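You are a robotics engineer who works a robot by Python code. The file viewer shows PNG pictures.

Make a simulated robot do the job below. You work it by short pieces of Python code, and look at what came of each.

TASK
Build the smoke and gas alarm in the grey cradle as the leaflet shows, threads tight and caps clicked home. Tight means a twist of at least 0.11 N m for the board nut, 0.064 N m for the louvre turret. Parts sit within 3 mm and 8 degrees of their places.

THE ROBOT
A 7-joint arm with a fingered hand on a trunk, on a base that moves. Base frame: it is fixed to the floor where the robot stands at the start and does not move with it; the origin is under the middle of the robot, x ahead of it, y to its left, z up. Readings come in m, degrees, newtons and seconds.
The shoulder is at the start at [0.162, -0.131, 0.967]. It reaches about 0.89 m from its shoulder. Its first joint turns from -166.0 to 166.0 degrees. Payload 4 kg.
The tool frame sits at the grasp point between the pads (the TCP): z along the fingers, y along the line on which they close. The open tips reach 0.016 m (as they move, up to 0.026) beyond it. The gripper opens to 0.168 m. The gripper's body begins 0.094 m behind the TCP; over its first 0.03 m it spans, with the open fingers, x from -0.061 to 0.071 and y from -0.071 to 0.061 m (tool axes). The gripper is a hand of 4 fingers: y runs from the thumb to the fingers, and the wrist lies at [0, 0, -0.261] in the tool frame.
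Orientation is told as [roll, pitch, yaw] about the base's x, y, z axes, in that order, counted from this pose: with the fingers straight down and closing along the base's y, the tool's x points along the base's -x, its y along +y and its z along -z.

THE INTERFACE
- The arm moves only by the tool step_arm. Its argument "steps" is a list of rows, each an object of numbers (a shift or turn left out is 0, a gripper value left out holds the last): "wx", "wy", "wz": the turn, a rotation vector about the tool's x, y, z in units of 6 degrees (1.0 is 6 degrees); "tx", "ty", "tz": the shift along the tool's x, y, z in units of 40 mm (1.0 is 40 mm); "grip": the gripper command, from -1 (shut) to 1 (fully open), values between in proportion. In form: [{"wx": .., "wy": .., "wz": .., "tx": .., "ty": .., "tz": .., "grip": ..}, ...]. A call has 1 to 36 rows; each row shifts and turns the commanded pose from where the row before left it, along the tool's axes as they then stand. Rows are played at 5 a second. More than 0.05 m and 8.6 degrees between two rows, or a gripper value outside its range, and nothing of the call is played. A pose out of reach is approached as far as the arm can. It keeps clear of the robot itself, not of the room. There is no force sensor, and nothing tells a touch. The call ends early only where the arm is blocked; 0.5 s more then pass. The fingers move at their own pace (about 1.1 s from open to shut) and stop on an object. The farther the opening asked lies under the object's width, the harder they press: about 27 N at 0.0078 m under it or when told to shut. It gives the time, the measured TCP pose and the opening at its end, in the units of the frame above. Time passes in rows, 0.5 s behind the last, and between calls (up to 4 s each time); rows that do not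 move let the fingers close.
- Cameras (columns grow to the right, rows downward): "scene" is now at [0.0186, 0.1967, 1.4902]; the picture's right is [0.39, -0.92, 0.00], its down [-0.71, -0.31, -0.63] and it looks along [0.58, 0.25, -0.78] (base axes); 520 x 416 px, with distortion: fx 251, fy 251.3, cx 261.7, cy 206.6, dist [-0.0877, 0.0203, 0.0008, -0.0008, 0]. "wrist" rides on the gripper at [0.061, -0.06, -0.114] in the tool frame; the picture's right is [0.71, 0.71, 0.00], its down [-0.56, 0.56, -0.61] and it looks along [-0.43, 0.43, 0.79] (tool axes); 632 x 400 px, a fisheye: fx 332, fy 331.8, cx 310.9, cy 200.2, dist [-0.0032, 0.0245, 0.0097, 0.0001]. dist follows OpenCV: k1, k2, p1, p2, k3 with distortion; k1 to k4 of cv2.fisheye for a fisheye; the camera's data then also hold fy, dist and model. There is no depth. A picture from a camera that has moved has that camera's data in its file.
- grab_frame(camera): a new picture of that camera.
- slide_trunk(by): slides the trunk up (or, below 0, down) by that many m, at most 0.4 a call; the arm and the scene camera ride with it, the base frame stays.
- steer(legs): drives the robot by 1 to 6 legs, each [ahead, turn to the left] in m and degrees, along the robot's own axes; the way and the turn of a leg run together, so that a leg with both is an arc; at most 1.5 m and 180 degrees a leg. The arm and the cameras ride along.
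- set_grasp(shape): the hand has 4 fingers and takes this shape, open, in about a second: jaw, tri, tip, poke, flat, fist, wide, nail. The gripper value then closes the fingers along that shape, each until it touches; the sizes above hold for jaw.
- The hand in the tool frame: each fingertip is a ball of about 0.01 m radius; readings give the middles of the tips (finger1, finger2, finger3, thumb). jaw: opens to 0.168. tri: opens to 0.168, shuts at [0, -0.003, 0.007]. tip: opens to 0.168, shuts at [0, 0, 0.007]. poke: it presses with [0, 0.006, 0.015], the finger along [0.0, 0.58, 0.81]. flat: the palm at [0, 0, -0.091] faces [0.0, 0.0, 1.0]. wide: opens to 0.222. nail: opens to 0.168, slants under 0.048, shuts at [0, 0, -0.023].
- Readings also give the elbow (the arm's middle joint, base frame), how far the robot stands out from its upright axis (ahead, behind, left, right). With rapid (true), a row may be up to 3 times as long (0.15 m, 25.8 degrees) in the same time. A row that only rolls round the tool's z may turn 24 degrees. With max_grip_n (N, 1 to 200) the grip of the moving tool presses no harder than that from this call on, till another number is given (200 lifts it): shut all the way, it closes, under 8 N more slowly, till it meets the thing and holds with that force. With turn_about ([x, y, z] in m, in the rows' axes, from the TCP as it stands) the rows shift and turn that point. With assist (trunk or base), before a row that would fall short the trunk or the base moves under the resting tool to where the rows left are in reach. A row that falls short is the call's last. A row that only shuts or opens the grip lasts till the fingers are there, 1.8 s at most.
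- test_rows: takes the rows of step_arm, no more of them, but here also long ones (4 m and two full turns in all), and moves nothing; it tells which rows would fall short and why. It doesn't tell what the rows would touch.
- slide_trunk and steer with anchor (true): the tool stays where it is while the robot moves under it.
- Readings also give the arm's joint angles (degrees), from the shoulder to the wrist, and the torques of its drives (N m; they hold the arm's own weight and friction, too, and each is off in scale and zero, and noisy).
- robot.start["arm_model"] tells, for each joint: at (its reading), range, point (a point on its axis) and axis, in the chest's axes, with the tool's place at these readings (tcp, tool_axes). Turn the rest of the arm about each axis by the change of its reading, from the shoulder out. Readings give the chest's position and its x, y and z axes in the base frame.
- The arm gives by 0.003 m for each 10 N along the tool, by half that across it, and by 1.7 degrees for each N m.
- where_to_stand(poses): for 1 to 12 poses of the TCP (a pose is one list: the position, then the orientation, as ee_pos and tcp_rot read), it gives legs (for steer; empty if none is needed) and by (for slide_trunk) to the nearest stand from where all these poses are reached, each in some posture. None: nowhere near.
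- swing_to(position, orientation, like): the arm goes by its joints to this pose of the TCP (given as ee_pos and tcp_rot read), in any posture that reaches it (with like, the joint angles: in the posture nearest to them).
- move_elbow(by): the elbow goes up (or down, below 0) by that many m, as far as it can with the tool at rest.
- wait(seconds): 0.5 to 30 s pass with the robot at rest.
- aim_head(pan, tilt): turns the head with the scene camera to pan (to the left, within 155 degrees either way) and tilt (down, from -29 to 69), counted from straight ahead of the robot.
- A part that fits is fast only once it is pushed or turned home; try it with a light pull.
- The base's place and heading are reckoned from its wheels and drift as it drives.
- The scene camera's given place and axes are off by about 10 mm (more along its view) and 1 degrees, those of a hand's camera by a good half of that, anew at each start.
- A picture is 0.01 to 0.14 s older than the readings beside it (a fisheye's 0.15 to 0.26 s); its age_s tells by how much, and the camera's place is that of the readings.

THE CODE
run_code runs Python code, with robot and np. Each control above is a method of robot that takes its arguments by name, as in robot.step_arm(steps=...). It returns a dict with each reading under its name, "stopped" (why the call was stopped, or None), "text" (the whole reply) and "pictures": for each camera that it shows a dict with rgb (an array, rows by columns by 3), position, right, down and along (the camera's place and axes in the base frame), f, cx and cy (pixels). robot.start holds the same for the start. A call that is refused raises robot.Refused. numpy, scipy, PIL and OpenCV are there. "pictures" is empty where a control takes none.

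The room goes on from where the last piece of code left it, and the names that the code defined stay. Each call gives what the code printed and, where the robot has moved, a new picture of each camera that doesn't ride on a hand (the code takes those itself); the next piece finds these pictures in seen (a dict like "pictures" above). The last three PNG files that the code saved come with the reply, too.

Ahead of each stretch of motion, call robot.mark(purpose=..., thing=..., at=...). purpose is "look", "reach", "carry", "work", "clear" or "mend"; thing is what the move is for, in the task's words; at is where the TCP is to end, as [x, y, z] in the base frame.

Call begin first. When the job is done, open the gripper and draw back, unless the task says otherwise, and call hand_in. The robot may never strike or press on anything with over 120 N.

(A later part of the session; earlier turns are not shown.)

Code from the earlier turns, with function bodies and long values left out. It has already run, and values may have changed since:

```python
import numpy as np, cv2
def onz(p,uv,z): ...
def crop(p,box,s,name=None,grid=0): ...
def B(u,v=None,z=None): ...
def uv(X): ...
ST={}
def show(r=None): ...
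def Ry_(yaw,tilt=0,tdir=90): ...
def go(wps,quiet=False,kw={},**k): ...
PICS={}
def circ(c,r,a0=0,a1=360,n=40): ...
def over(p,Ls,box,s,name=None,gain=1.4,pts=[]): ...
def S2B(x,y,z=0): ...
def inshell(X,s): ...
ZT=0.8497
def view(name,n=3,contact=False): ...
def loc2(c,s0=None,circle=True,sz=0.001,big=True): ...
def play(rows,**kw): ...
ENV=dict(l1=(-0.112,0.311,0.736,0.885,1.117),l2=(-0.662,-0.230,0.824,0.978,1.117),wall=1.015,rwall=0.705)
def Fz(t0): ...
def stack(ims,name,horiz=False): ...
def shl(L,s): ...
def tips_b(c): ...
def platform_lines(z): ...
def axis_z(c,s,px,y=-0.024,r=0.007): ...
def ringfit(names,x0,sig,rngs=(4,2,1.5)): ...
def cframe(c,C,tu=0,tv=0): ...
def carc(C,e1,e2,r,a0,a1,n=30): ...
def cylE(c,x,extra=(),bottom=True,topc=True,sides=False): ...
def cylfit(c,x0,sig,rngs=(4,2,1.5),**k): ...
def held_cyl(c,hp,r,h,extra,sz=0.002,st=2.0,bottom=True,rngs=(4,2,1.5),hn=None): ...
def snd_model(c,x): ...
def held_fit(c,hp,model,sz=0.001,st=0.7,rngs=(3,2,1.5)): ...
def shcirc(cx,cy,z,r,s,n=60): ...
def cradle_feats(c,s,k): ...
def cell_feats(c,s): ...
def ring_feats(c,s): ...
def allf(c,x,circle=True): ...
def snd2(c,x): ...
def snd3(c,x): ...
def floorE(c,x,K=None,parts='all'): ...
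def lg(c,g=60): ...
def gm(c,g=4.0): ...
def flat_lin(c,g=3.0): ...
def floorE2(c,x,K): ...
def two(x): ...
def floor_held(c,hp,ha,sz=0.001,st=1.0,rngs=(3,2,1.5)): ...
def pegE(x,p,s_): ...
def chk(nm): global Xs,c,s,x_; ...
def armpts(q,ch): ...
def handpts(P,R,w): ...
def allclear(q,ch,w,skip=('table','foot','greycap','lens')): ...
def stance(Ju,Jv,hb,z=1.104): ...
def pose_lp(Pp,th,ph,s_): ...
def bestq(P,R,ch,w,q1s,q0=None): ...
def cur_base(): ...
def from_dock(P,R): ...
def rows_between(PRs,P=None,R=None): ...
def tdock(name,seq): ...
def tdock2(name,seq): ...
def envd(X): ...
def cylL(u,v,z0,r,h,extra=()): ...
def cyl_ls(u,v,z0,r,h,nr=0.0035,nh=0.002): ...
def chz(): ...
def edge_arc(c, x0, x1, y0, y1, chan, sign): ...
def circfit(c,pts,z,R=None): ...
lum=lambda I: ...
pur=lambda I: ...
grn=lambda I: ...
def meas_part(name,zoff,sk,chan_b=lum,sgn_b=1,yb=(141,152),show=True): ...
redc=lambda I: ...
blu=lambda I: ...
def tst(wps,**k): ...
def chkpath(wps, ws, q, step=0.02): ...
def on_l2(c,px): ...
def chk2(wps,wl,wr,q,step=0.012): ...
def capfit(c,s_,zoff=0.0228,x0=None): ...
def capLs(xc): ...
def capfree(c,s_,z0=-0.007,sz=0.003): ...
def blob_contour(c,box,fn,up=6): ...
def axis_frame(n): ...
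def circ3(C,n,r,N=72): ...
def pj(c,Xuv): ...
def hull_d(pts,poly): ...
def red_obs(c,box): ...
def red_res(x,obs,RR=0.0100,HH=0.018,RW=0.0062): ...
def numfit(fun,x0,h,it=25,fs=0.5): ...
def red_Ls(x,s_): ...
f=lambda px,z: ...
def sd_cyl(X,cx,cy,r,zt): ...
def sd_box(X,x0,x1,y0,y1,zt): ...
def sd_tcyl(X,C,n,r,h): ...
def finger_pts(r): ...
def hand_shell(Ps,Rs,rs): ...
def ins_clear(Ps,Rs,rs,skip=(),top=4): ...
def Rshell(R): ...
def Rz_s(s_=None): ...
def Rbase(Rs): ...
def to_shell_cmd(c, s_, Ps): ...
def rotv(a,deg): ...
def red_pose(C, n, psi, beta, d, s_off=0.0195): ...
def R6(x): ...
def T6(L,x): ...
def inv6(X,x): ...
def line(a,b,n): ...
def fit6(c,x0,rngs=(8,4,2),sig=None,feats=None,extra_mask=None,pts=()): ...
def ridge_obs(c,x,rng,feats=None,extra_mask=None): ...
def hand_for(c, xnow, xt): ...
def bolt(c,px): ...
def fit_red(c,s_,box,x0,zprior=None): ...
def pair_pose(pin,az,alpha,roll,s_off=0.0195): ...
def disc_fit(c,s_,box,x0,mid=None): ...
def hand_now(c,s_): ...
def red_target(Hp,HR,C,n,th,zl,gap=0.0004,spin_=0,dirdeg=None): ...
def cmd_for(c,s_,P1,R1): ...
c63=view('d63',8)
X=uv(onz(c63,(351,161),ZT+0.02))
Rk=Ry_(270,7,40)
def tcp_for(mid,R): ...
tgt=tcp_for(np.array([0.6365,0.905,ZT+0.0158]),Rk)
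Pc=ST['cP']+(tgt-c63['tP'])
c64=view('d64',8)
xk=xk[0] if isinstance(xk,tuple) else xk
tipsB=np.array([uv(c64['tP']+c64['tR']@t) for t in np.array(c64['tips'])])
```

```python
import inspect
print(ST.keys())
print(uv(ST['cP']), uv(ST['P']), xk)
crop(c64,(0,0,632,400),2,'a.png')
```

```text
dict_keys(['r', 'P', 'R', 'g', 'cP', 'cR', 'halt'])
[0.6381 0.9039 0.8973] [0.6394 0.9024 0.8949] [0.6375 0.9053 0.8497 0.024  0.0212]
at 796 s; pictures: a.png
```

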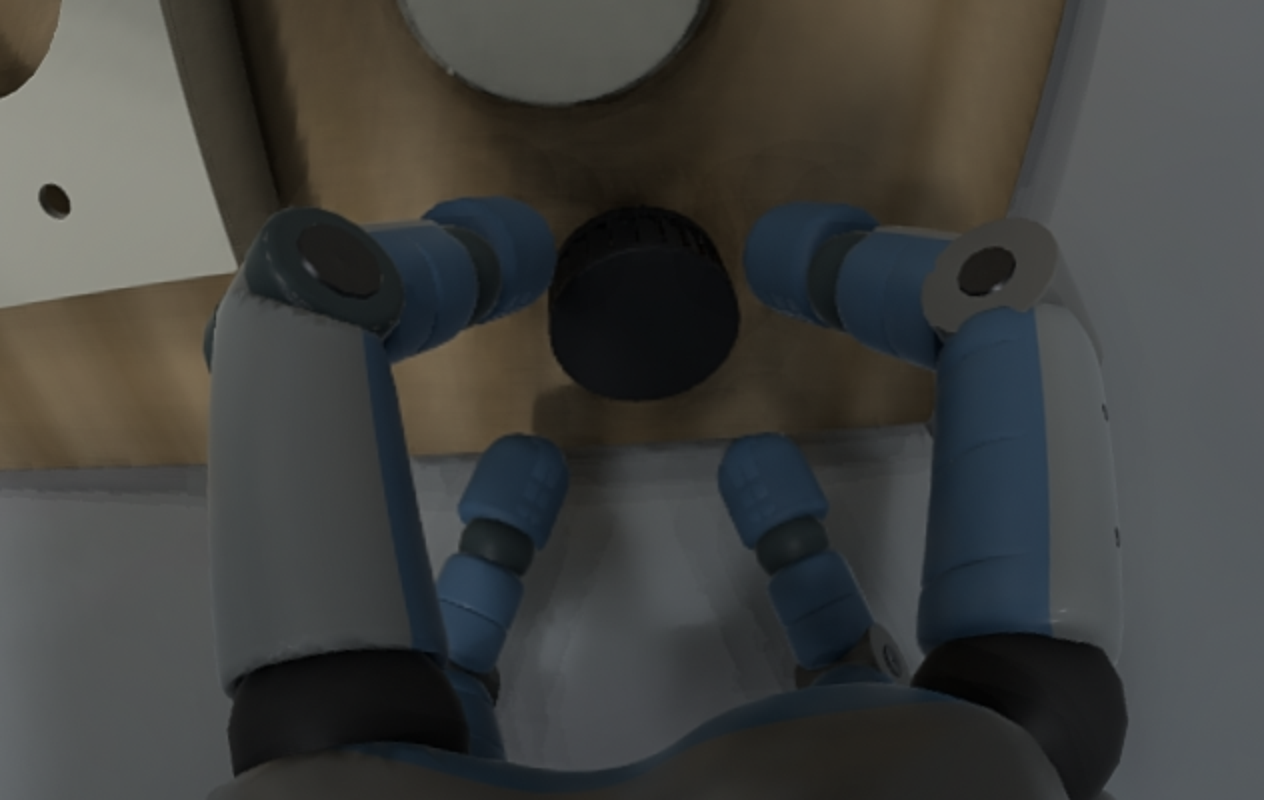

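```python
print(type(PICS), list(PICS.keys())[:80])
for k in ['leaf1','leaf2']:
    p=PICS[k]; print(k, type(p), p['rgb'].shape if isinstance(p,dict) else None)
import os
print([f for f in os.listdir('.') if 'leaf' in f.lower() or f.lower().startswith('l')][:40], os.getcwd())
crop(PICS['leaf2'],(0,0,632,400),2.5,'b.png')
crop(PICS['leaf1'],(0,0,632,400),2.5,'c.png')
```

```text
<class 'dict'> ['leaf1', 'leaf2', 'crad1', 'shell1', 'W0', 'shell2', 'shell3', 'shell4', 'shell5', 'shell6', 'shell7', 'shell8', 'shell9', 'shell10', 'press1', 'press2', 'side1', 'board1', 'board2', 'board3', 'nail1', 'board4', 'board5', 'board6', 'board7', 'board8', 'board9', 'board10', 'nut1a', 'nut1b', 'nut1c', 'nut1d', 'nut1e', 'nut1f', 'nut1t0', 'nut1t1', 'nut1t2', 'nut1u0', 'nut1u1', 'nut1u2', 'nut1v', 'nut1w', 'nut1x', 'nut1y0', 'nut1y1', 'nut1y2', 'nut1y3', 'nut1z0', 'nut1z1', 'nut1A', 'nut1B', 'nut1C', 'nut1D', 'nut1E', 'nut1F', 'nut1G', 'nut1H', 'nut1Ig', 'nut1I', 'nut1Jg', 'nut1J', 'nut1K', 'nut1L', 'nut2a', 'sc_m09', 'nut2b', 'nut2c', 'nut2d', 'nut2e', 'nut2f', 'nut2g', 'nut2h', 'nut2i', 'nut2j', 'nut2k', 'back1', 'sc_back1', 'back2', 'brown1', 'brown2']
leaf1 <class 'dict'> (400, 632, 3)
leaf2 <class 'dict'> (400, 632, 3)
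['lib9.py', 'lib3.py', 'lib4.py', 'lib8.py', 'lib10.py', 'lib6.py', 'lib.py', 'lib2.py', 'lib5.py', 'lib7.py'] /workdir/runs/start0
at 796 s; pictures: b.png, c.png
```

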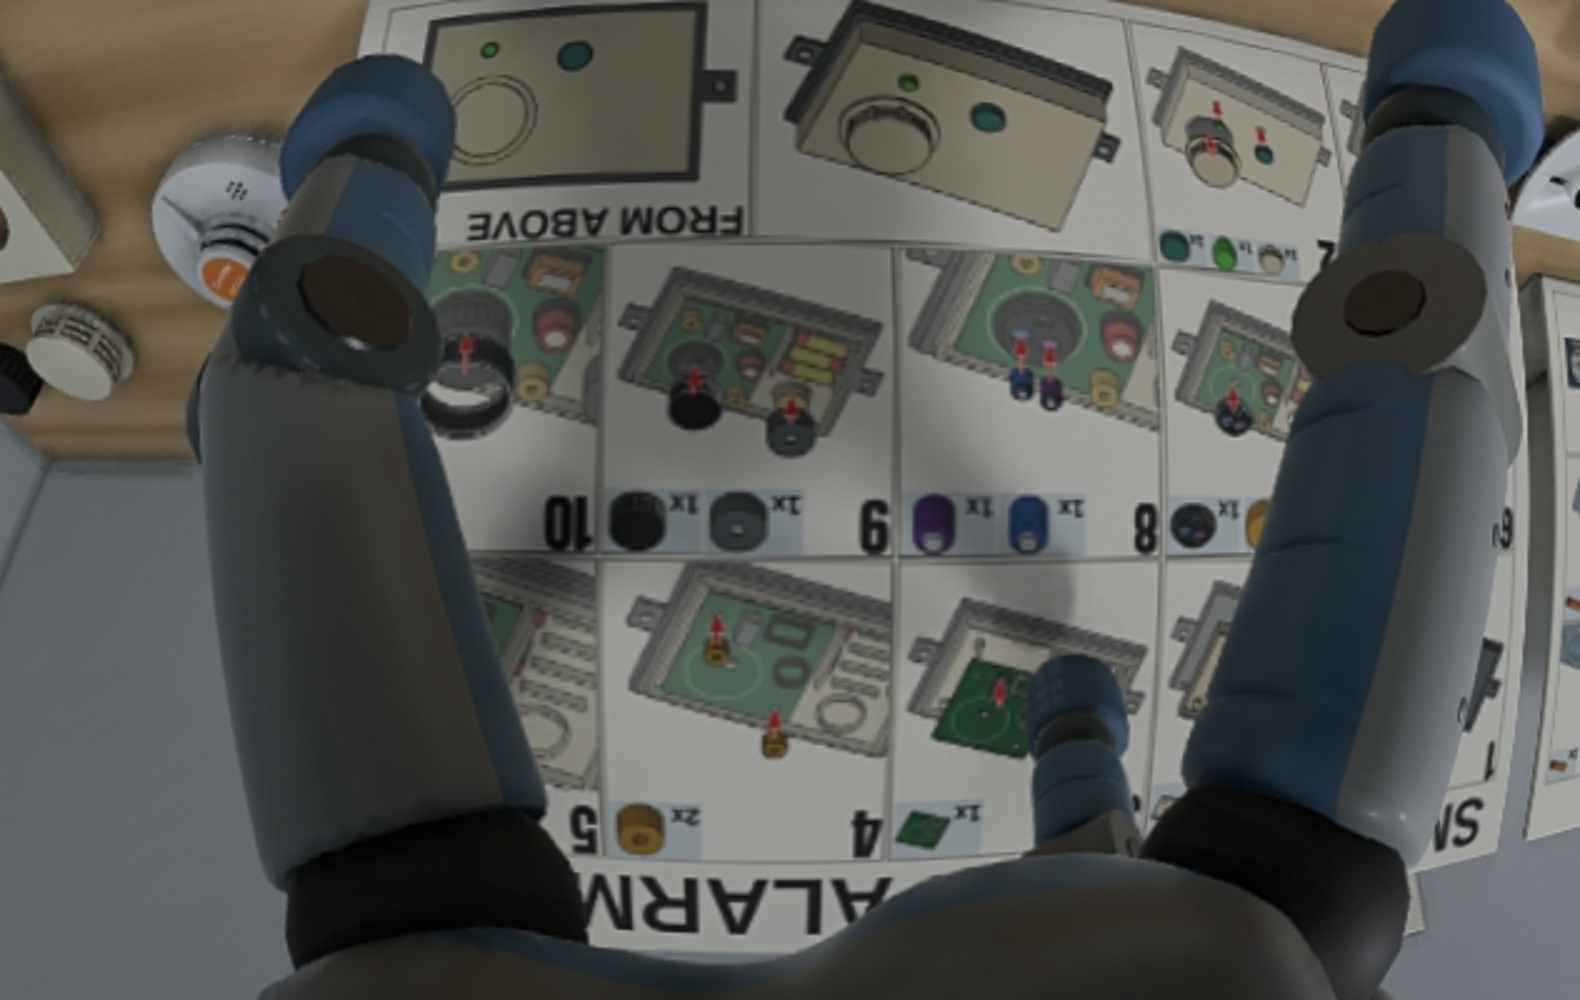

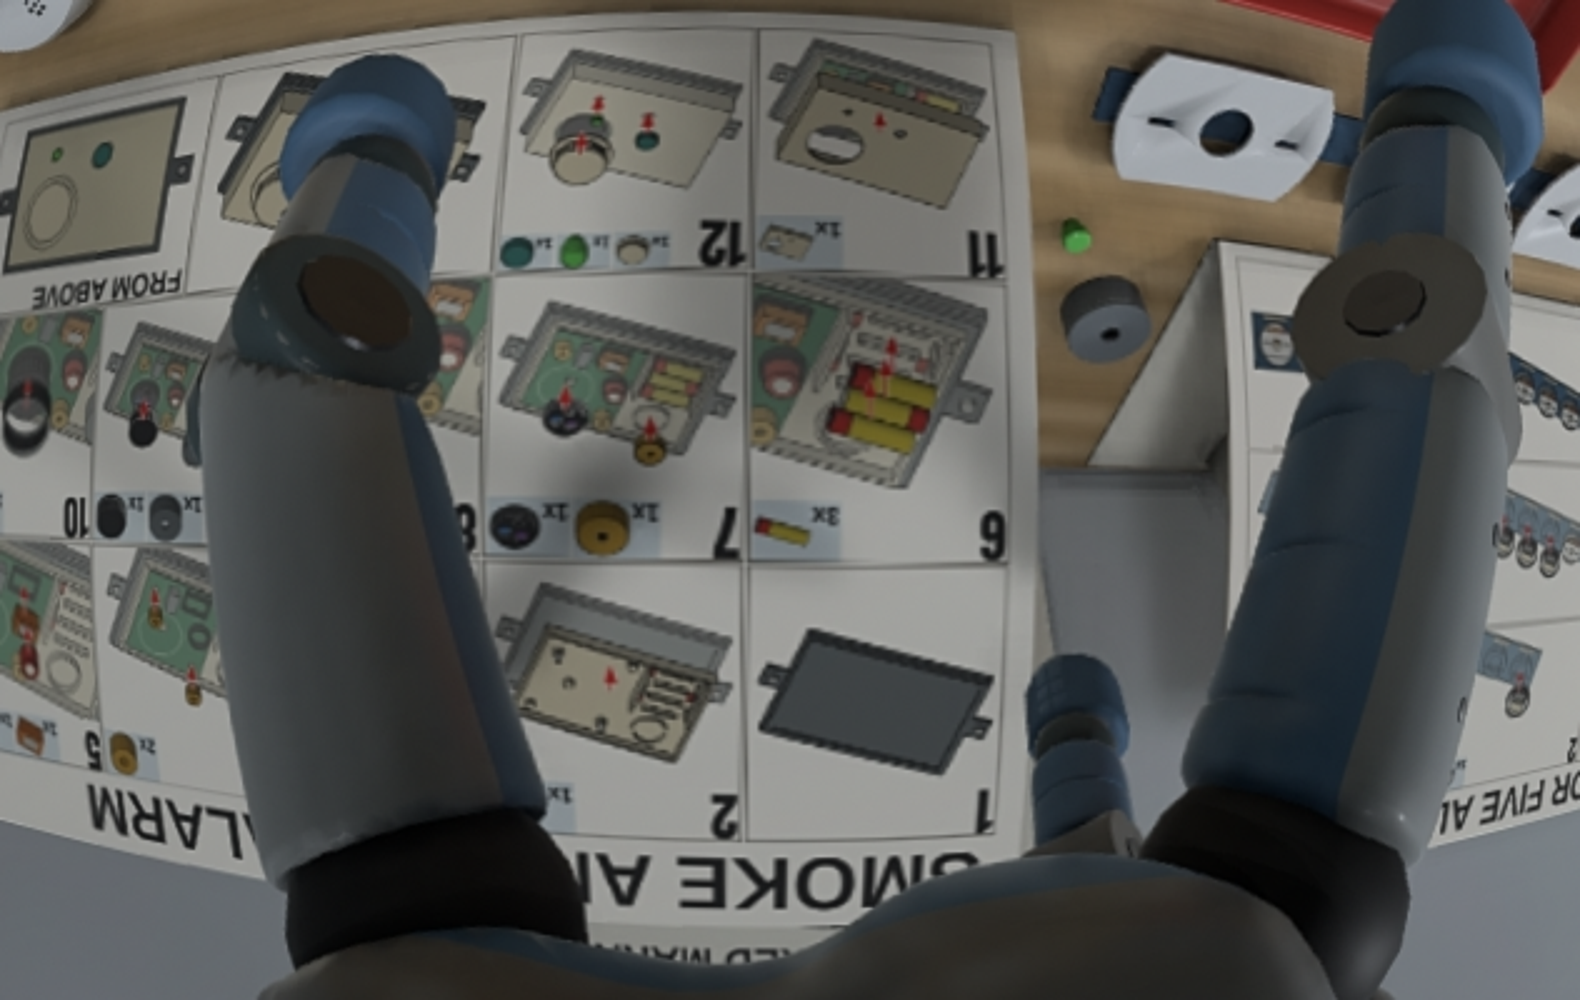

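```python
P=ST['cP']+B(-0.002,0.0018,-0.022)
robot.mark(purpose='reach',thing='black chamber cap',at=[float(x) for x in P])
go([dict(P=P,R=ST['cR'],step=0.012)],quiet=True)
def tipsuv():
    return uv(np.array(ST['r']['fingertips']))
print(ST['r']['fingertips'])
c=view('k1'); print(c['tips'], uv(c['tP']))
crop(c,(140,40,490,330),3,'a.png')
```

```text
err uvz mm [-1.   1.3 -2.8] deg [ 0.17  0.27 -0.06]
[[0.0411, 0.0001, 0.0069], [-0.0003, 0.0414, 0.007], [-0.0422, 0.0004, 0.0072], [0.0, -0.0416, 0.0057]]
[[ 0.0411  0.0001  0.0069]
 [-0.0003  0.0414  0.007 ]
 [-0.0422  0.0004  0.0072]
 [ 0.     -0.0416  0.0057]] [0.6351 0.9068 0.8724]
at 797 s; pictures: scene, a.png
```

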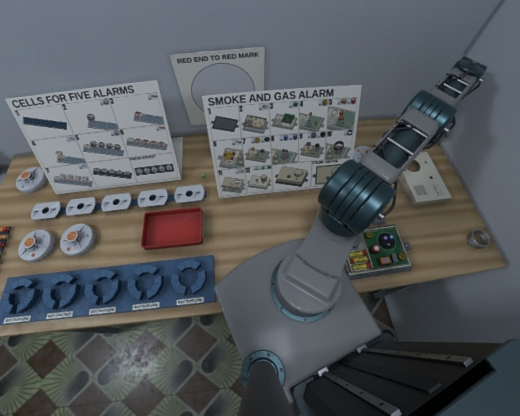

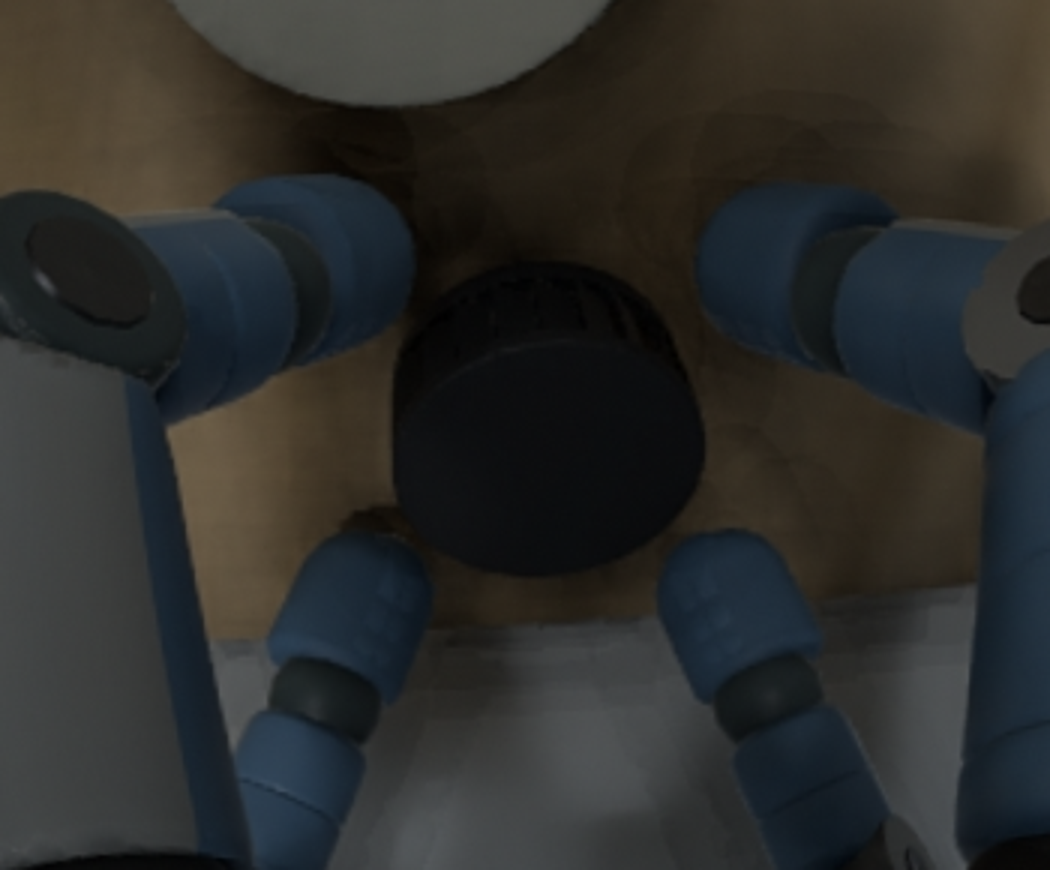

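```python
x=cylfit(c,list(xk),[0.003,0.003,0,0.001,0.002])
T=uv(c['tP']+c['tips']@c['tR'].T);print(T,T.mean(0))
over(c,cyl_ls(*x),(220,90,420,270),5,'a.png',gain=3)
```

```text
fit [0.6351 0.9068 0.8497 0.0237 0.0212] n 58 med 0.11 inl 0.98
[[0.6068 0.9365 0.8654]
 [0.665  0.9361 0.8705]
 [0.6658 0.8777 0.8656]
 [0.6064 0.878  0.8618]] [0.636  0.9071 0.8658]
Traceback (most recent call last):
  File "code411", line 3, in <module>
    over(c,cyl_ls(*x),(220,90,420,270),5,'a.png',gain=3)
           ~~~~~~^^^^
TypeError: cyl_ls() missing 3 required positional arguments: 'z0', 'r', and 'h'
at 797 s; pictures: none, as the robot has not moved
```

```python
print(x)
r=play([dict(grip=-1)]*6,max_grip_n=7); show()
c=view('k2'); print(c['tips'])
T=uv(c['tP']+c['tips']@c['tR'].T);print(T,T.mean(0))
crop(np.clip(c['rgb']*2,0,255),(140,40,490,330),3,'a.png')
```

```text
(array([0.6351, 0.9068, 0.8497, 0.0237, 0.0212]), [array([[0.6117, 0.9031, 0.8709],
       [0.6122, 0.9007, 0.8709],
       [0.613 , 0.8983, 0.8709],
       [0.614 , 0.8961, 0.8709],
       [0.6152, 0.8939, 0.8709],
       [0.6167, 0.8919, 0.8709],
       [0.6183, 0.89  , 0.8709],
       [0.6202, 0.8884, 0.8709],
       [0.6222, 0.8869, 0.8709],
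       [0.6243, 0.8857, 0.8709],
       [0.6266, 0.8846, 0.8709],
       [0.6289, 0.8839, 0.8709],
       [0.6314, 0.8833, 0.8709],
       [0.6338, 0.8831, 0.8709],
       [0.6363, 0.8831, 0.8709],
       [0.6388, 0.8833, 0.8709],
       [0.6412, 0.8838, 0.8709],
       [0.6436, 0.8846, 0.8709],
       [0.6459, 0.8856, 0.8709],
       [0.648 , 0.8868, 0.8709],
       [0.65  , 0.8883, 0.8709],
       [0.6519, 0.8899, 0.8709],
       [0.6535, 0.8918, 0.8709],
       [0.655 , 0.8938, 0.8709],
       [0.6563, 0.8959, 0.8709],
       [0.6573, 0.8982, 0.8709],
       [0.6581, 0.9006, 0.8709],
       [0.6586, 0.903 , 0.8709],
       [0.6588, 0.9055, 0.8709],
       [0.6589, 0.908 , 0.8709],
       [0.6586, 0.9104, 0.8709],
       [0.6581, 0.9129, 0.8709],
       [0.6573, 0.9152, 0.8709],
       [0.6563, 0.9175, 0.8709],
       [0.6551, 0.9196, 0.8709],
       [0.6536, 0.9217, 0.8709],
       [0.652 , 0.9235, 0.8709],
       [0.6501, 0.9252, 0.8709],
       [0.6481, 0.9266, 0.8709],
       [0.646 , 0.9279, 0.8709],
       [0.6437, 0.9289, 0.8709],
       [0.6414, 0.9297, 0.8709],
       [0.6389, 0.9302, 0.8709],
       [0.6365, 0.9305, 0.8709],
       [0.634 , 0.9305, 0.8709],
       [0.6315, 0.9302, 0.8709],
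       [0.6291, 0.9297, 0.8709],
       [0.6267, 0.929 , 0.8709],
       [0.6244, 0.928 , 0.8709],
       [0.6223, 0.9267, 0.8709],
       [0.6203, 0.9253, 0.8709],
       [0.6184, 0.9236, 0.8709],
       [0.6167, 0.9218, 0.8709],
       [0.6153, 0.9198, 0.8709],
       [0.614 , 0.9176, 0.8709],
       [0.613 , 0.9153, 0.8709],
       [0.6122, 0.913 , 0.8709],
       [0.6117, 0.9106, 0.8709],
       [0.6114, 0.9081, 0.8709],
       [0.6114, 0.9056, 0.8709]]), array([[0.6233, 0.9273, 0.8497],
       [0.6216, 0.9263, 0.8497],
       [0.62  , 0.9251, 0.8497],
       [0.6186, 0.9238, 0.8497],
       [0.6172, 0.9223, 0.8497],
       [0.616 , 0.9208, 0.8497],
       [0.6149, 0.9192, 0.8497],
       [0.6139, 0.9175, 0.8497],
       [0.6131, 0.9157, 0.8497],
       [0.6125, 0.9138, 0.8497],
       [0.612 , 0.9119, 0.8497],
       [0.6116, 0.91  , 0.8497],
       [0.6114, 0.908 , 0.8497],
       [0.6114, 0.9061, 0.8497],
       [0.6116, 0.9041, 0.8497],
       [0.6119, 0.9022, 0.8497],
       [0.6123, 0.9003, 0.8497],
       [0.6129, 0.8984, 0.8497],
       [0.6137, 0.8966, 0.8497],
       [0.6146, 0.8948, 0.8497],
       [0.6157, 0.8932, 0.8497],
       [0.6169, 0.8916, 0.8497],
       [0.6182, 0.8902, 0.8497],
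       [0.6196, 0.8888, 0.8497],
       [0.6212, 0.8876, 0.8497],
       [0.6228, 0.8865, 0.8497],
       [0.6245, 0.8856, 0.8497],
       [0.6263, 0.8847, 0.8497],
       [0.6282, 0.8841, 0.8497],
       [0.6301, 0.8836, 0.8497]])])
t 799.1 q7 -5.7 P [0.6353 0.907  0.8723] err [-0.8  1.3 -3. ] tq [0.23, -0.19, -21.0, -6.0, 0.02, -0.14, -0.02] tips [[30, 0, 7], [0, 31, 7], [-30, 1, 7], [0, -32, 7]]
t 799.1 uvz [0.6353 0.907  0.8723] rot [7.0, -0.3, -90.1] w 0.0431 jaw stop None
  q [56.3, 14.2, 73.2, 27.2, -1.9, 72.7, -5.7] tq [0.23, -0.19, -21.0, -6.0, 0.02, -0.14, -0.02] chestz 1.1058 base [0.0957 0.3656] 62.7
[[ 0.0305  0.      0.0068]
 [ 0.0001  0.0309  0.007 ]
 [-0.0297  0.0007  0.0072]
 [-0.0003 -0.0315  0.0072]]
[[0.6144 0.9289 0.8653]
 [0.6576 0.9291 0.8691]
 [0.6574 0.8868 0.8654]
 [0.614  0.8851 0.8613]] [0.6358 0.9075 0.8653]
at 799 s; pictures: scene, a.png
```

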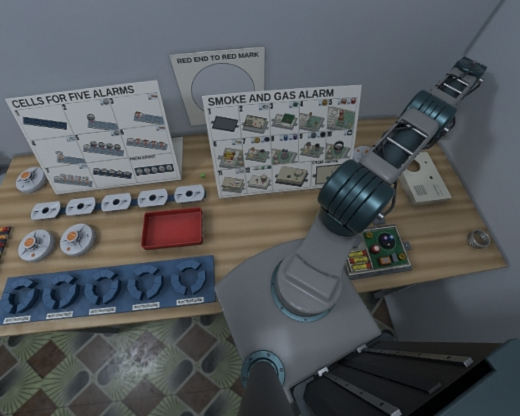

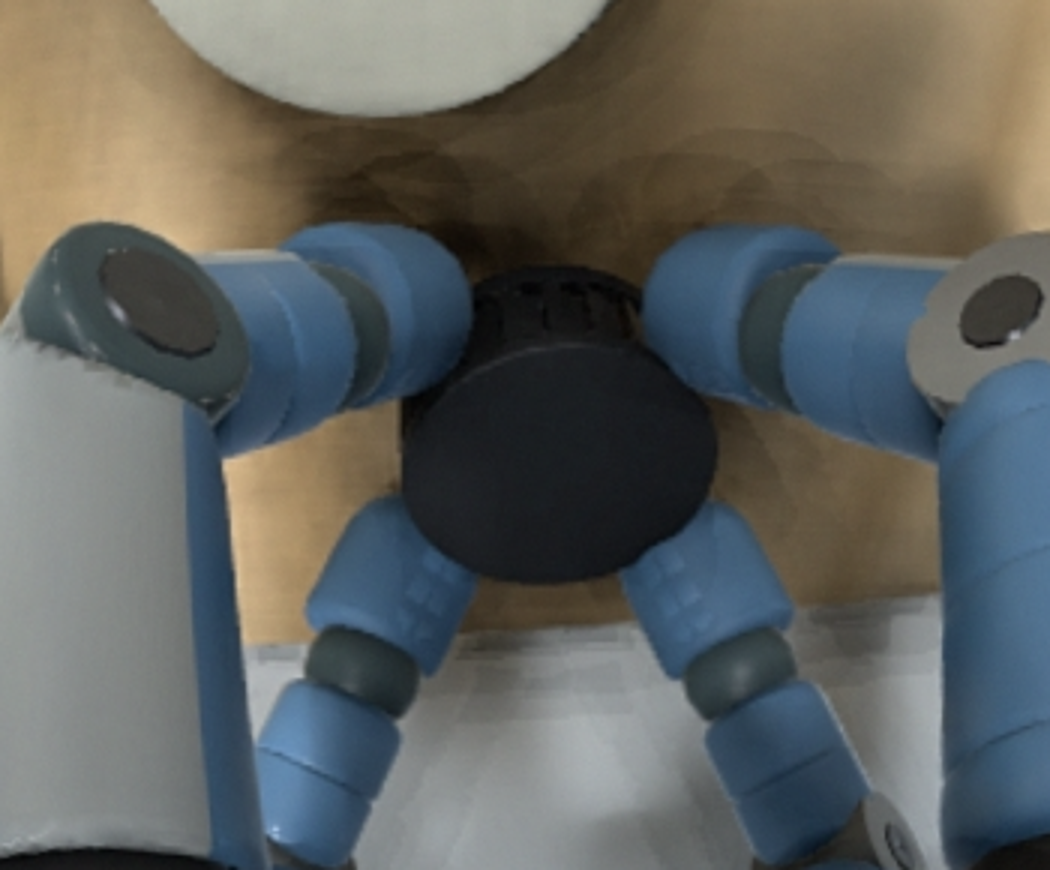

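```python
x,Ls=cylfit(c,[0.6358,0.9068,ZT,0.0237,0.0212,0,0],[0.003,0.003,0,0.0005,0.001,0.05,0.05])
print(x)
over(c,Ls,(220,90,420,270),5,'a.png',gain=3)
Rp=Ry_(281,7,51)
ch=S2B(0.0457,0.0175,0);print(ch)
Ph=B(ch[0],ch[1],0.928)
wps=[dict(P=B(0.630,0.900,0.925),R=ST['cR'],step=0.025),dict(P=B(0.56,0.80,0.965),R=ST['cR']),dict(P=B(0.40,0.58,0.96),R=Rp),dict(P=Ph,R=Rp,step=0.025)]
tst(wps)
q=np.array(ST['r']['joint angles'])
try:
    chkpath(wps,[0.044]*4,q)
except Exception as e: print('ERR',e)
```

```text
fit [ 0.6367  0.9083  0.8497  0.0244  0.0211 -0.0009 -0.0111] n 28 med 0.22 inl 0.89
[ 0.6367  0.9083  0.8497  0.0244  0.0211 -0.0009 -0.0111]
[0.3441 0.519  0.872 ]
[0.62  0.886 0.931] 0.044 [48 25 60 40 -2 73 -8] (136.0, 'fore') (625.5, 'fore') 70.2 186.4
[0.61  0.871 0.936] 0.044 [ 44  31  56  47  -3  70 -10] (143.4, 'fore') (617.1, 'fore') 84.5 188.4
[0.6   0.857 0.942] 0.044 [ 41  37  51  54  -3  68 -11] (150.7, 'fore') (610.0, 'fore') 98.8 192.6
[0.59  0.843 0.948] 0.044 [ 38  41  48  59  -3  66 -13] (158.6, 'fore') (603.8, 'fore') 113.1 198.2
[0.58  0.829 0.954] 0.044 [ 35  45  44  64  -4  65 -14] (157.5, 'cam') (598.3, 'fore') 127.4 204.6
[0.57  0.814 0.959] 0.044 [ 33  49  41  69  -4  63 -15] (150.4, 'cam') (593.3, 'fore') 141.7 211.2
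[0.56  0.8   0.965] 0.044 [ 31  52  38  73  -4  62 -17] (145.1, 'cam') (588.7, 'fore') 155.9 217.7
[0.549 0.784 0.965] 0.044 [ 30  56  35  78  -4  61 -19] (140.3, 'cam') (583.8, 'fore') 171.4 220.9
[0.537 0.769 0.964] 0.044 [ 28  59  32  83  -5  59 -21] (137.6, 'cam') (579.3, 'fore') 186.6 215.3
[0.526 0.753 0.964] 0.044 [ 26  62  29  87  -5  57 -24] (137.2, 'cam') (575.2, 'fore') 201.8 211.1
[0.514 0.737 0.964] 0.044 [ 25  66  27  91  -5  56 -26] (139.0, 'cam') (571.5, 'fore') 217.0 208.4
[0.503 0.721 0.963] 0.044 [ 24  69  24  95  -6  54 -29] (142.9, 'cam') (568.0, 'fore') 232.2 207.1
[0.491 0.706 0.963] 0.044 [ 23  72  22  99  -6  53 -31] (137.3, 'fing') (564.8, 'fore') 247.4 207.4
[0.48  0.69  0.962] 0.044 [ 22  75  19 102  -6  52 -34] (132.9, 'fing') (561.7, 'fore') 262.6 209.2
[0.469 0.674 0.962] 0.044 [ 21  78  17 106  -7  51 -37] (130.9, 'fing') (558.7, 'fore') 277.8 206.1
[0.457 0.659 0.962] 0.044 [ 20  81  15 109  -7  51 -40] (131.2, 'fing') (555.9, 'fore') 293.1 201.8
[0.446 0.643 0.961] 0.044 [ 20  84  13 112  -8  50 -43] (133.8, 'fing') (553.1, 'fore') 308.3 199.1
[0.434 0.627 0.961] 0.044 [ 20  87  10 115  -8  49 -46] (138.6, 'fing') (550.3, 'fore') 323.6 198.0
[0.423 0.611 0.961] 0.044 [ 19  90   8 118  -8  49 -49] (145.5, 'fing') (547.6, 'fore') 338.8 198.4
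[0.411 0.596 0.96 ] 0.044 [ 19  93   6 121  -9  49 -53] (154.1, 'fing') (544.9, 'fore') 354.1 200.5
[0.4  0.58 0.96] 0.044 [ 19  96   5 123  -9  48 -57] (164.0, 'fing') (542.4, 'fore') 369.4 204.2
[0.389 0.568 0.954] 0.044 [ 19  99   4 126  -9  47 -59] (167.1, 'fing') (540.3, 'fore') 381.6 204.0
[0.378 0.556 0.947] 0.044 [ 19 102   3 128  -9  46 -62] (170.7, 'fing') (538.7, 'fore') 390.9 204.7
[0.366 0.543 0.941] 0.044 [ 19 105   2 131  -9  44 -66] (175.3, 'fing') (537.7, 'fore') 391.8 206.1
[0.355 0.531 0.934] 0.044 [ 19 108   1 133  -9  43 -69] (181.4, 'fing') (537.3, 'fore') 392.7 208.4
[0.344 0.519 0.928] 0.044 [ 19 111   1 135  -9  42 -72] (188.9, 'fing') (537.7, 'fore') 393.7 211.5
at 799 s; pictures: scene, a.png
```

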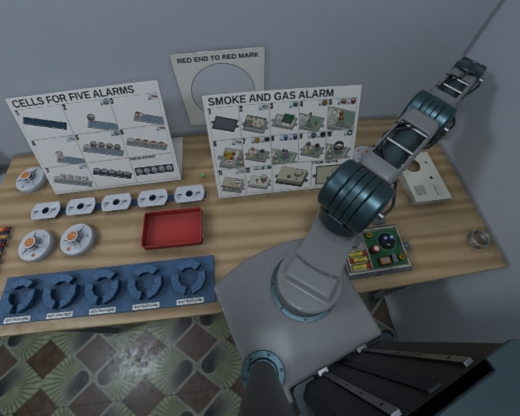

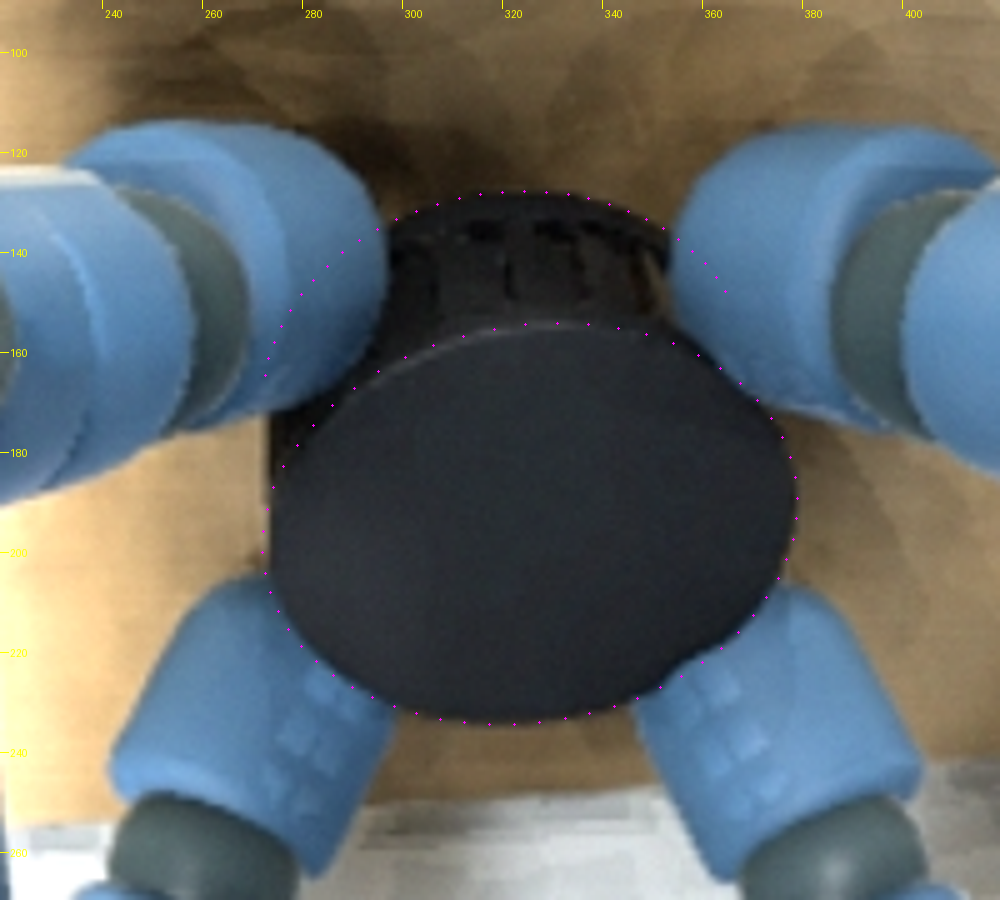

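```python
ck2=c; xk2=x.copy()
kb=c['tR'].T@(B(x[0],x[1],x[2])-c['tP']); ka=c['tR'].T@np.array([0,0,1.]); print(kb,ka)
robot.mark(purpose='carry',thing='black chamber cap',at=[float(v) for v in Ph])
go(wps,kw=dict(settle=2))
c=view('k3'); print(c['tips'])
crop(np.clip(c['rgb']*1.6,0,255),(0,0,632,400),2.2,'a.png')
```

```text
[ 0.0002 -0.0007  0.0226] [-0.0057  0.1215 -0.9926]
t 803.2 uvz [0.3423 0.5219 0.9259] rot [6.8, -0.4, -79.3] w 0.0431 jaw stop None
  q [7.4, 119.8, 7.3, 128.5, -8.7, 41.6, -69.2] tq [0.54, 0.07, -9.85, -4.83, -0.09, 0.04, -0.03] chestz 1.107 base [0.0957 0.3656] 62.7
  err uvz mm [-1.8  2.9 -2.1] deg [-0.03  0.27 -0.26]
[[ 0.0305  0.      0.0068]
 [ 0.0001  0.0309  0.007 ]
 [-0.0297  0.0007  0.0072]
 [ 0.0002 -0.0314  0.006 ]]
at 803 s; pictures: scene, a.png
```

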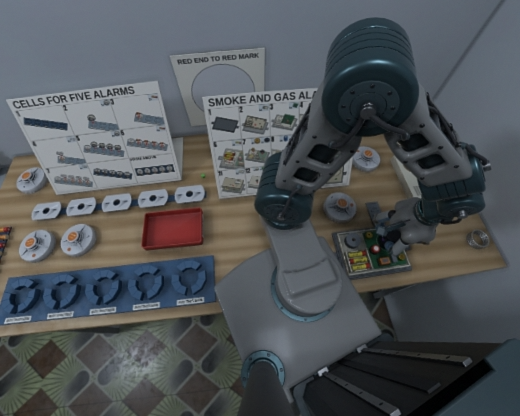

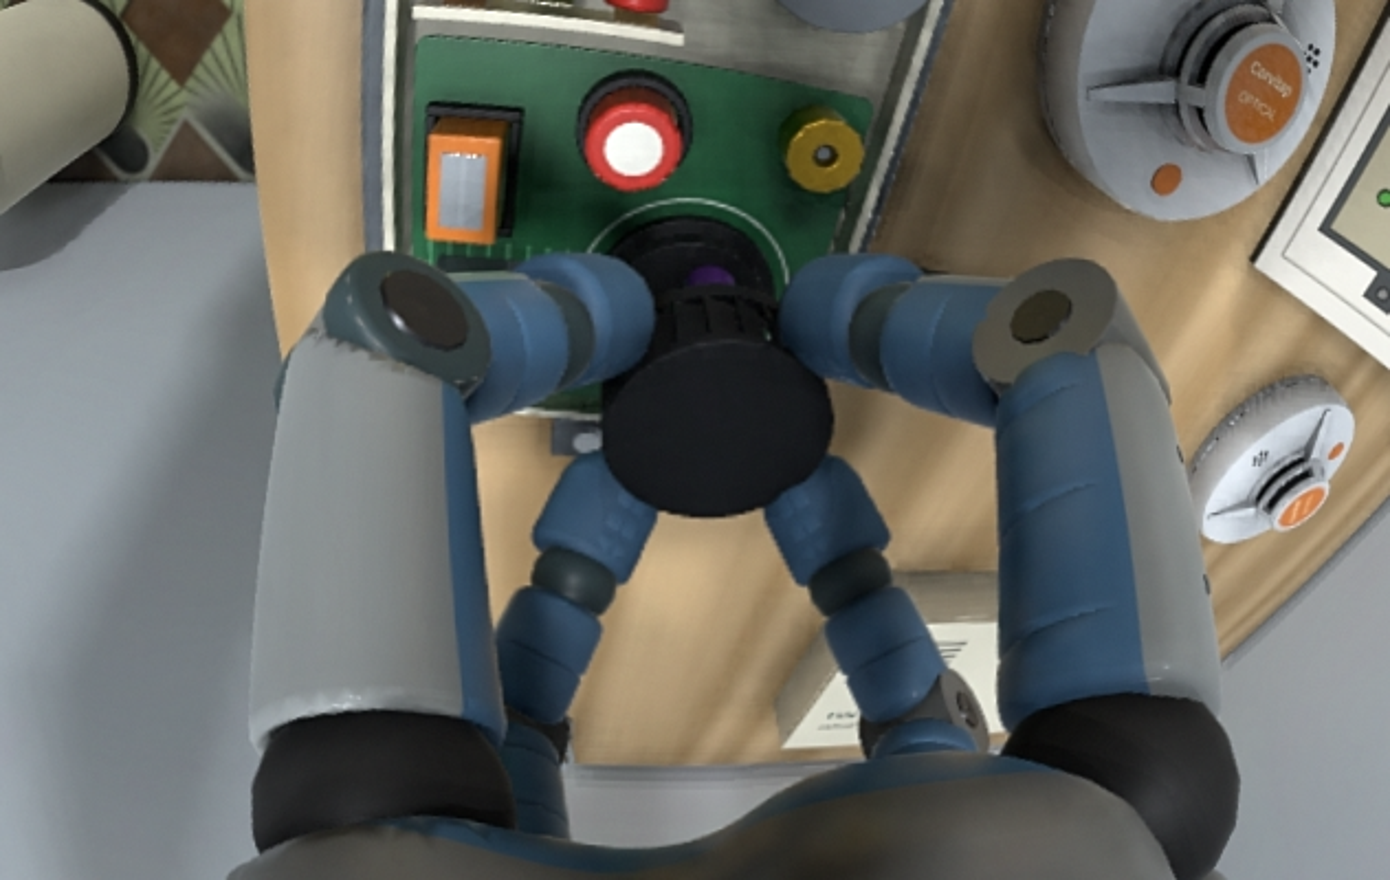

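```python
out=loc2(c)
print(type(out), out if not isinstance(out,tuple) else out[0])
s=out[0] if isinstance(out,tuple) else out
Xb=uv(c['tP']+c['tR']@kb); ax=uv(c['tR']@ka); print('cap bottom',Xb,'axis',ax, inshell(Xb,s))
x,Ls=cylfit(c,[Xb[0],Xb[1],Xb[2],0.0244,0.0211,ax[0],ax[1]],[0.002,0.002,0.001,0.0002,0.0003,0.03,0.03],rngs=(3,1.5))
print(inshell(x[:3],s))
Lc=[shcirc(0.0457,0.0175,0.0024,0.0235,s),shcirc(0.0457,0.0175,0.0073,0.0202,s),shcirc(0.0457,0.0175,-0.002,0.0277,s)]
over(c,Ls+Lc,(220,60,420,260),5,'a.png',gain=3)
```

```text
fit [0.2966 0.5026 0.571  0.8718] n 67 med 0.22 inl 0.93
<class 'numpy.ndarray'> [0.2966 0.5026 0.571  0.8718]
cap bottom [0.3423 0.5234 0.9035] axis [0.0004 0.0028 1.    ] [0.0459 0.0203 0.0317]
fit [0.3425 0.5232 0.9037 0.0245 0.021  0.001  0.0012] n 23 med 0.2 inl 0.96
[0.0461 0.0201 0.032 ]
at 803 s; pictures: a.png
```

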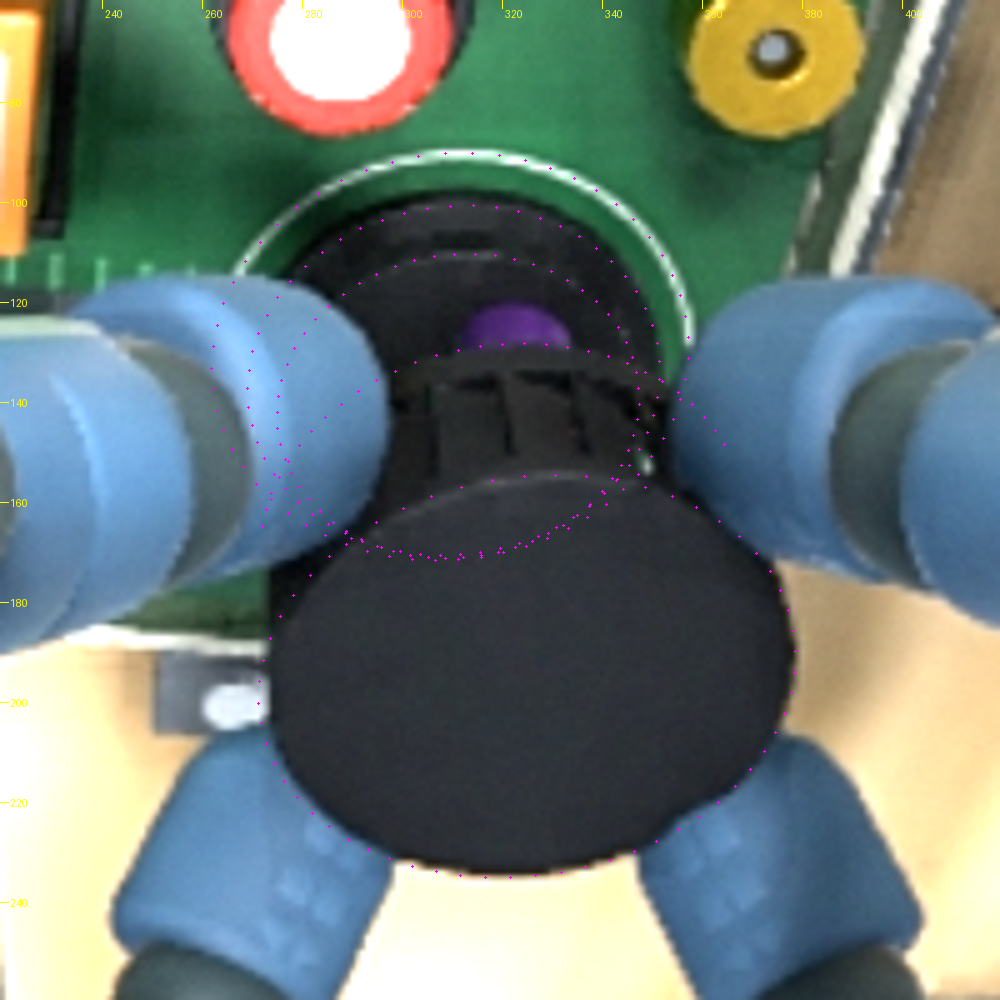

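```python
s0=s
P=ST['cP']+B(-0.0003,-0.0022,-0.0205)
go([dict(P=P,R=ST['cR'],step=0.012)],kw=dict(settle=2),quiet=True)
def capmeas(name,s0,R=0.024):
    c=view(name); s=loc2(c,s0)
    Xb=uv(c['tP']+c['tR']@kb); ax=uv(c['tR']@ka); print('pred',inshell(Xb,s),'axis',ax,'tips',np.round(c['tips']*1000,1).tolist())
    x,Ls=cylfit(c,[Xb[0],Xb[1],Xb[2],R,0.0211,ax[0],ax[1]],[0.002,0.002,0.001,0.0004,0.0003,0.03,0.03],rngs=(3,1.5))
    print('fit',inshell(x[:3],s))
    Lc=[shcirc(0.0457,0.0175,0.0024,0.0235,s),shcirc(0.0457,0.0175,-0.002,0.0277,s)]
    im1=over(c,Ls+Lc,(240,70,400,250),4.5,None,gain=3); im2=crop(np.clip(c['rgb']*3.5,0,255),(240,70,400,250),4.5)
    stack([im1,im2],'a.png',horiz=True)
    return c,s,x
c,s,x=capmeas('k4',s0)
```

```text
err uvz mm [-0.1  1.7 -1.2] deg [-0.03  0.27 -0.26]
fit [0.2988 0.5013 0.4816 0.8721] n 50 med 0.2 inl 1.0
pred [0.0459 0.0176 0.0127] axis [-0.0017  0.0031  1.    ] tips [[30.7, 0.4, 5.9], [-0.1, 31.0, 6.5], [-29.7, 0.7, 7.2], [0.2, -31.4, 6.0]]
fit [ 0.3443  0.5189  0.8854  0.0245  0.0211 -0.0014  0.001 ] n 18 med 0.25 inl 1.0
fit [0.0456 0.0173 0.0133]
at 804 s; pictures: scene, a.png
```

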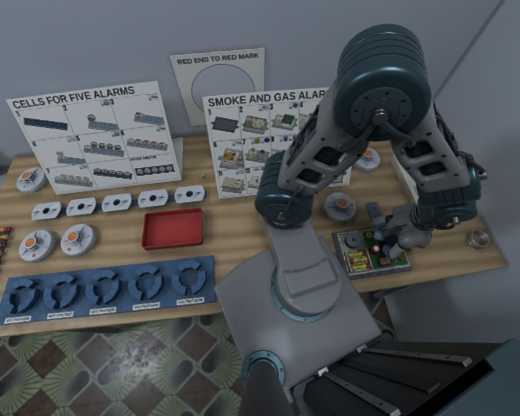

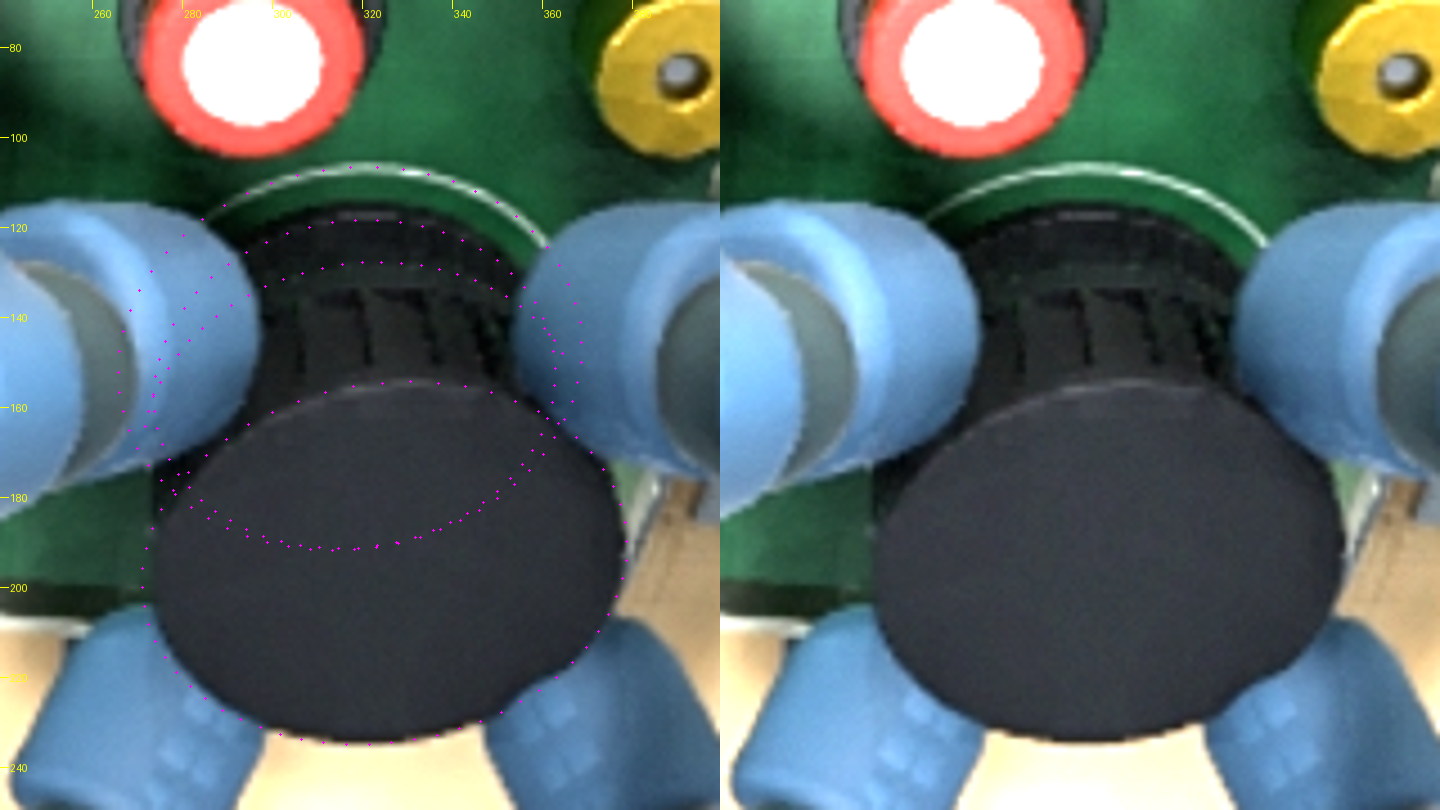

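```python
t0=np.array(ST['r']['joint torques'])
P=ST['cP']+B(0,0,-0.010)
go([dict(P=P,R=ST['cR'],step=0.004)],kw=dict(settle=2),quiet=True)
print('Fz',Fz(t0))
c,s,x=capmeas('k5',s)
```

```text
err uvz mm [ 0.3 -0.3 -0.3] deg [-0.03  0.27 -0.26]
Fz [0.  0.5 1.8]
fit [0.2986 0.501  0.2373 0.872 ] n 44 med 0.19 inl 1.0
pred [0.0462 0.0176 0.003 ] axis [-0.0021  0.0036  1.    ] tips [[30.7, 0.4, 5.9], [-0.1, 31.0, 6.5], [-30.4, 0.0, 6.6], [0.2, -31.4, 6.0]]
fit [ 0.3439  0.518   0.8761  0.0244  0.0215 -0.0023  0.0041] n 24 med 0.33 inl 0.79
fit [0.0454 0.0168 0.004 ]
at 806 s; pictures: scene, a.png
```

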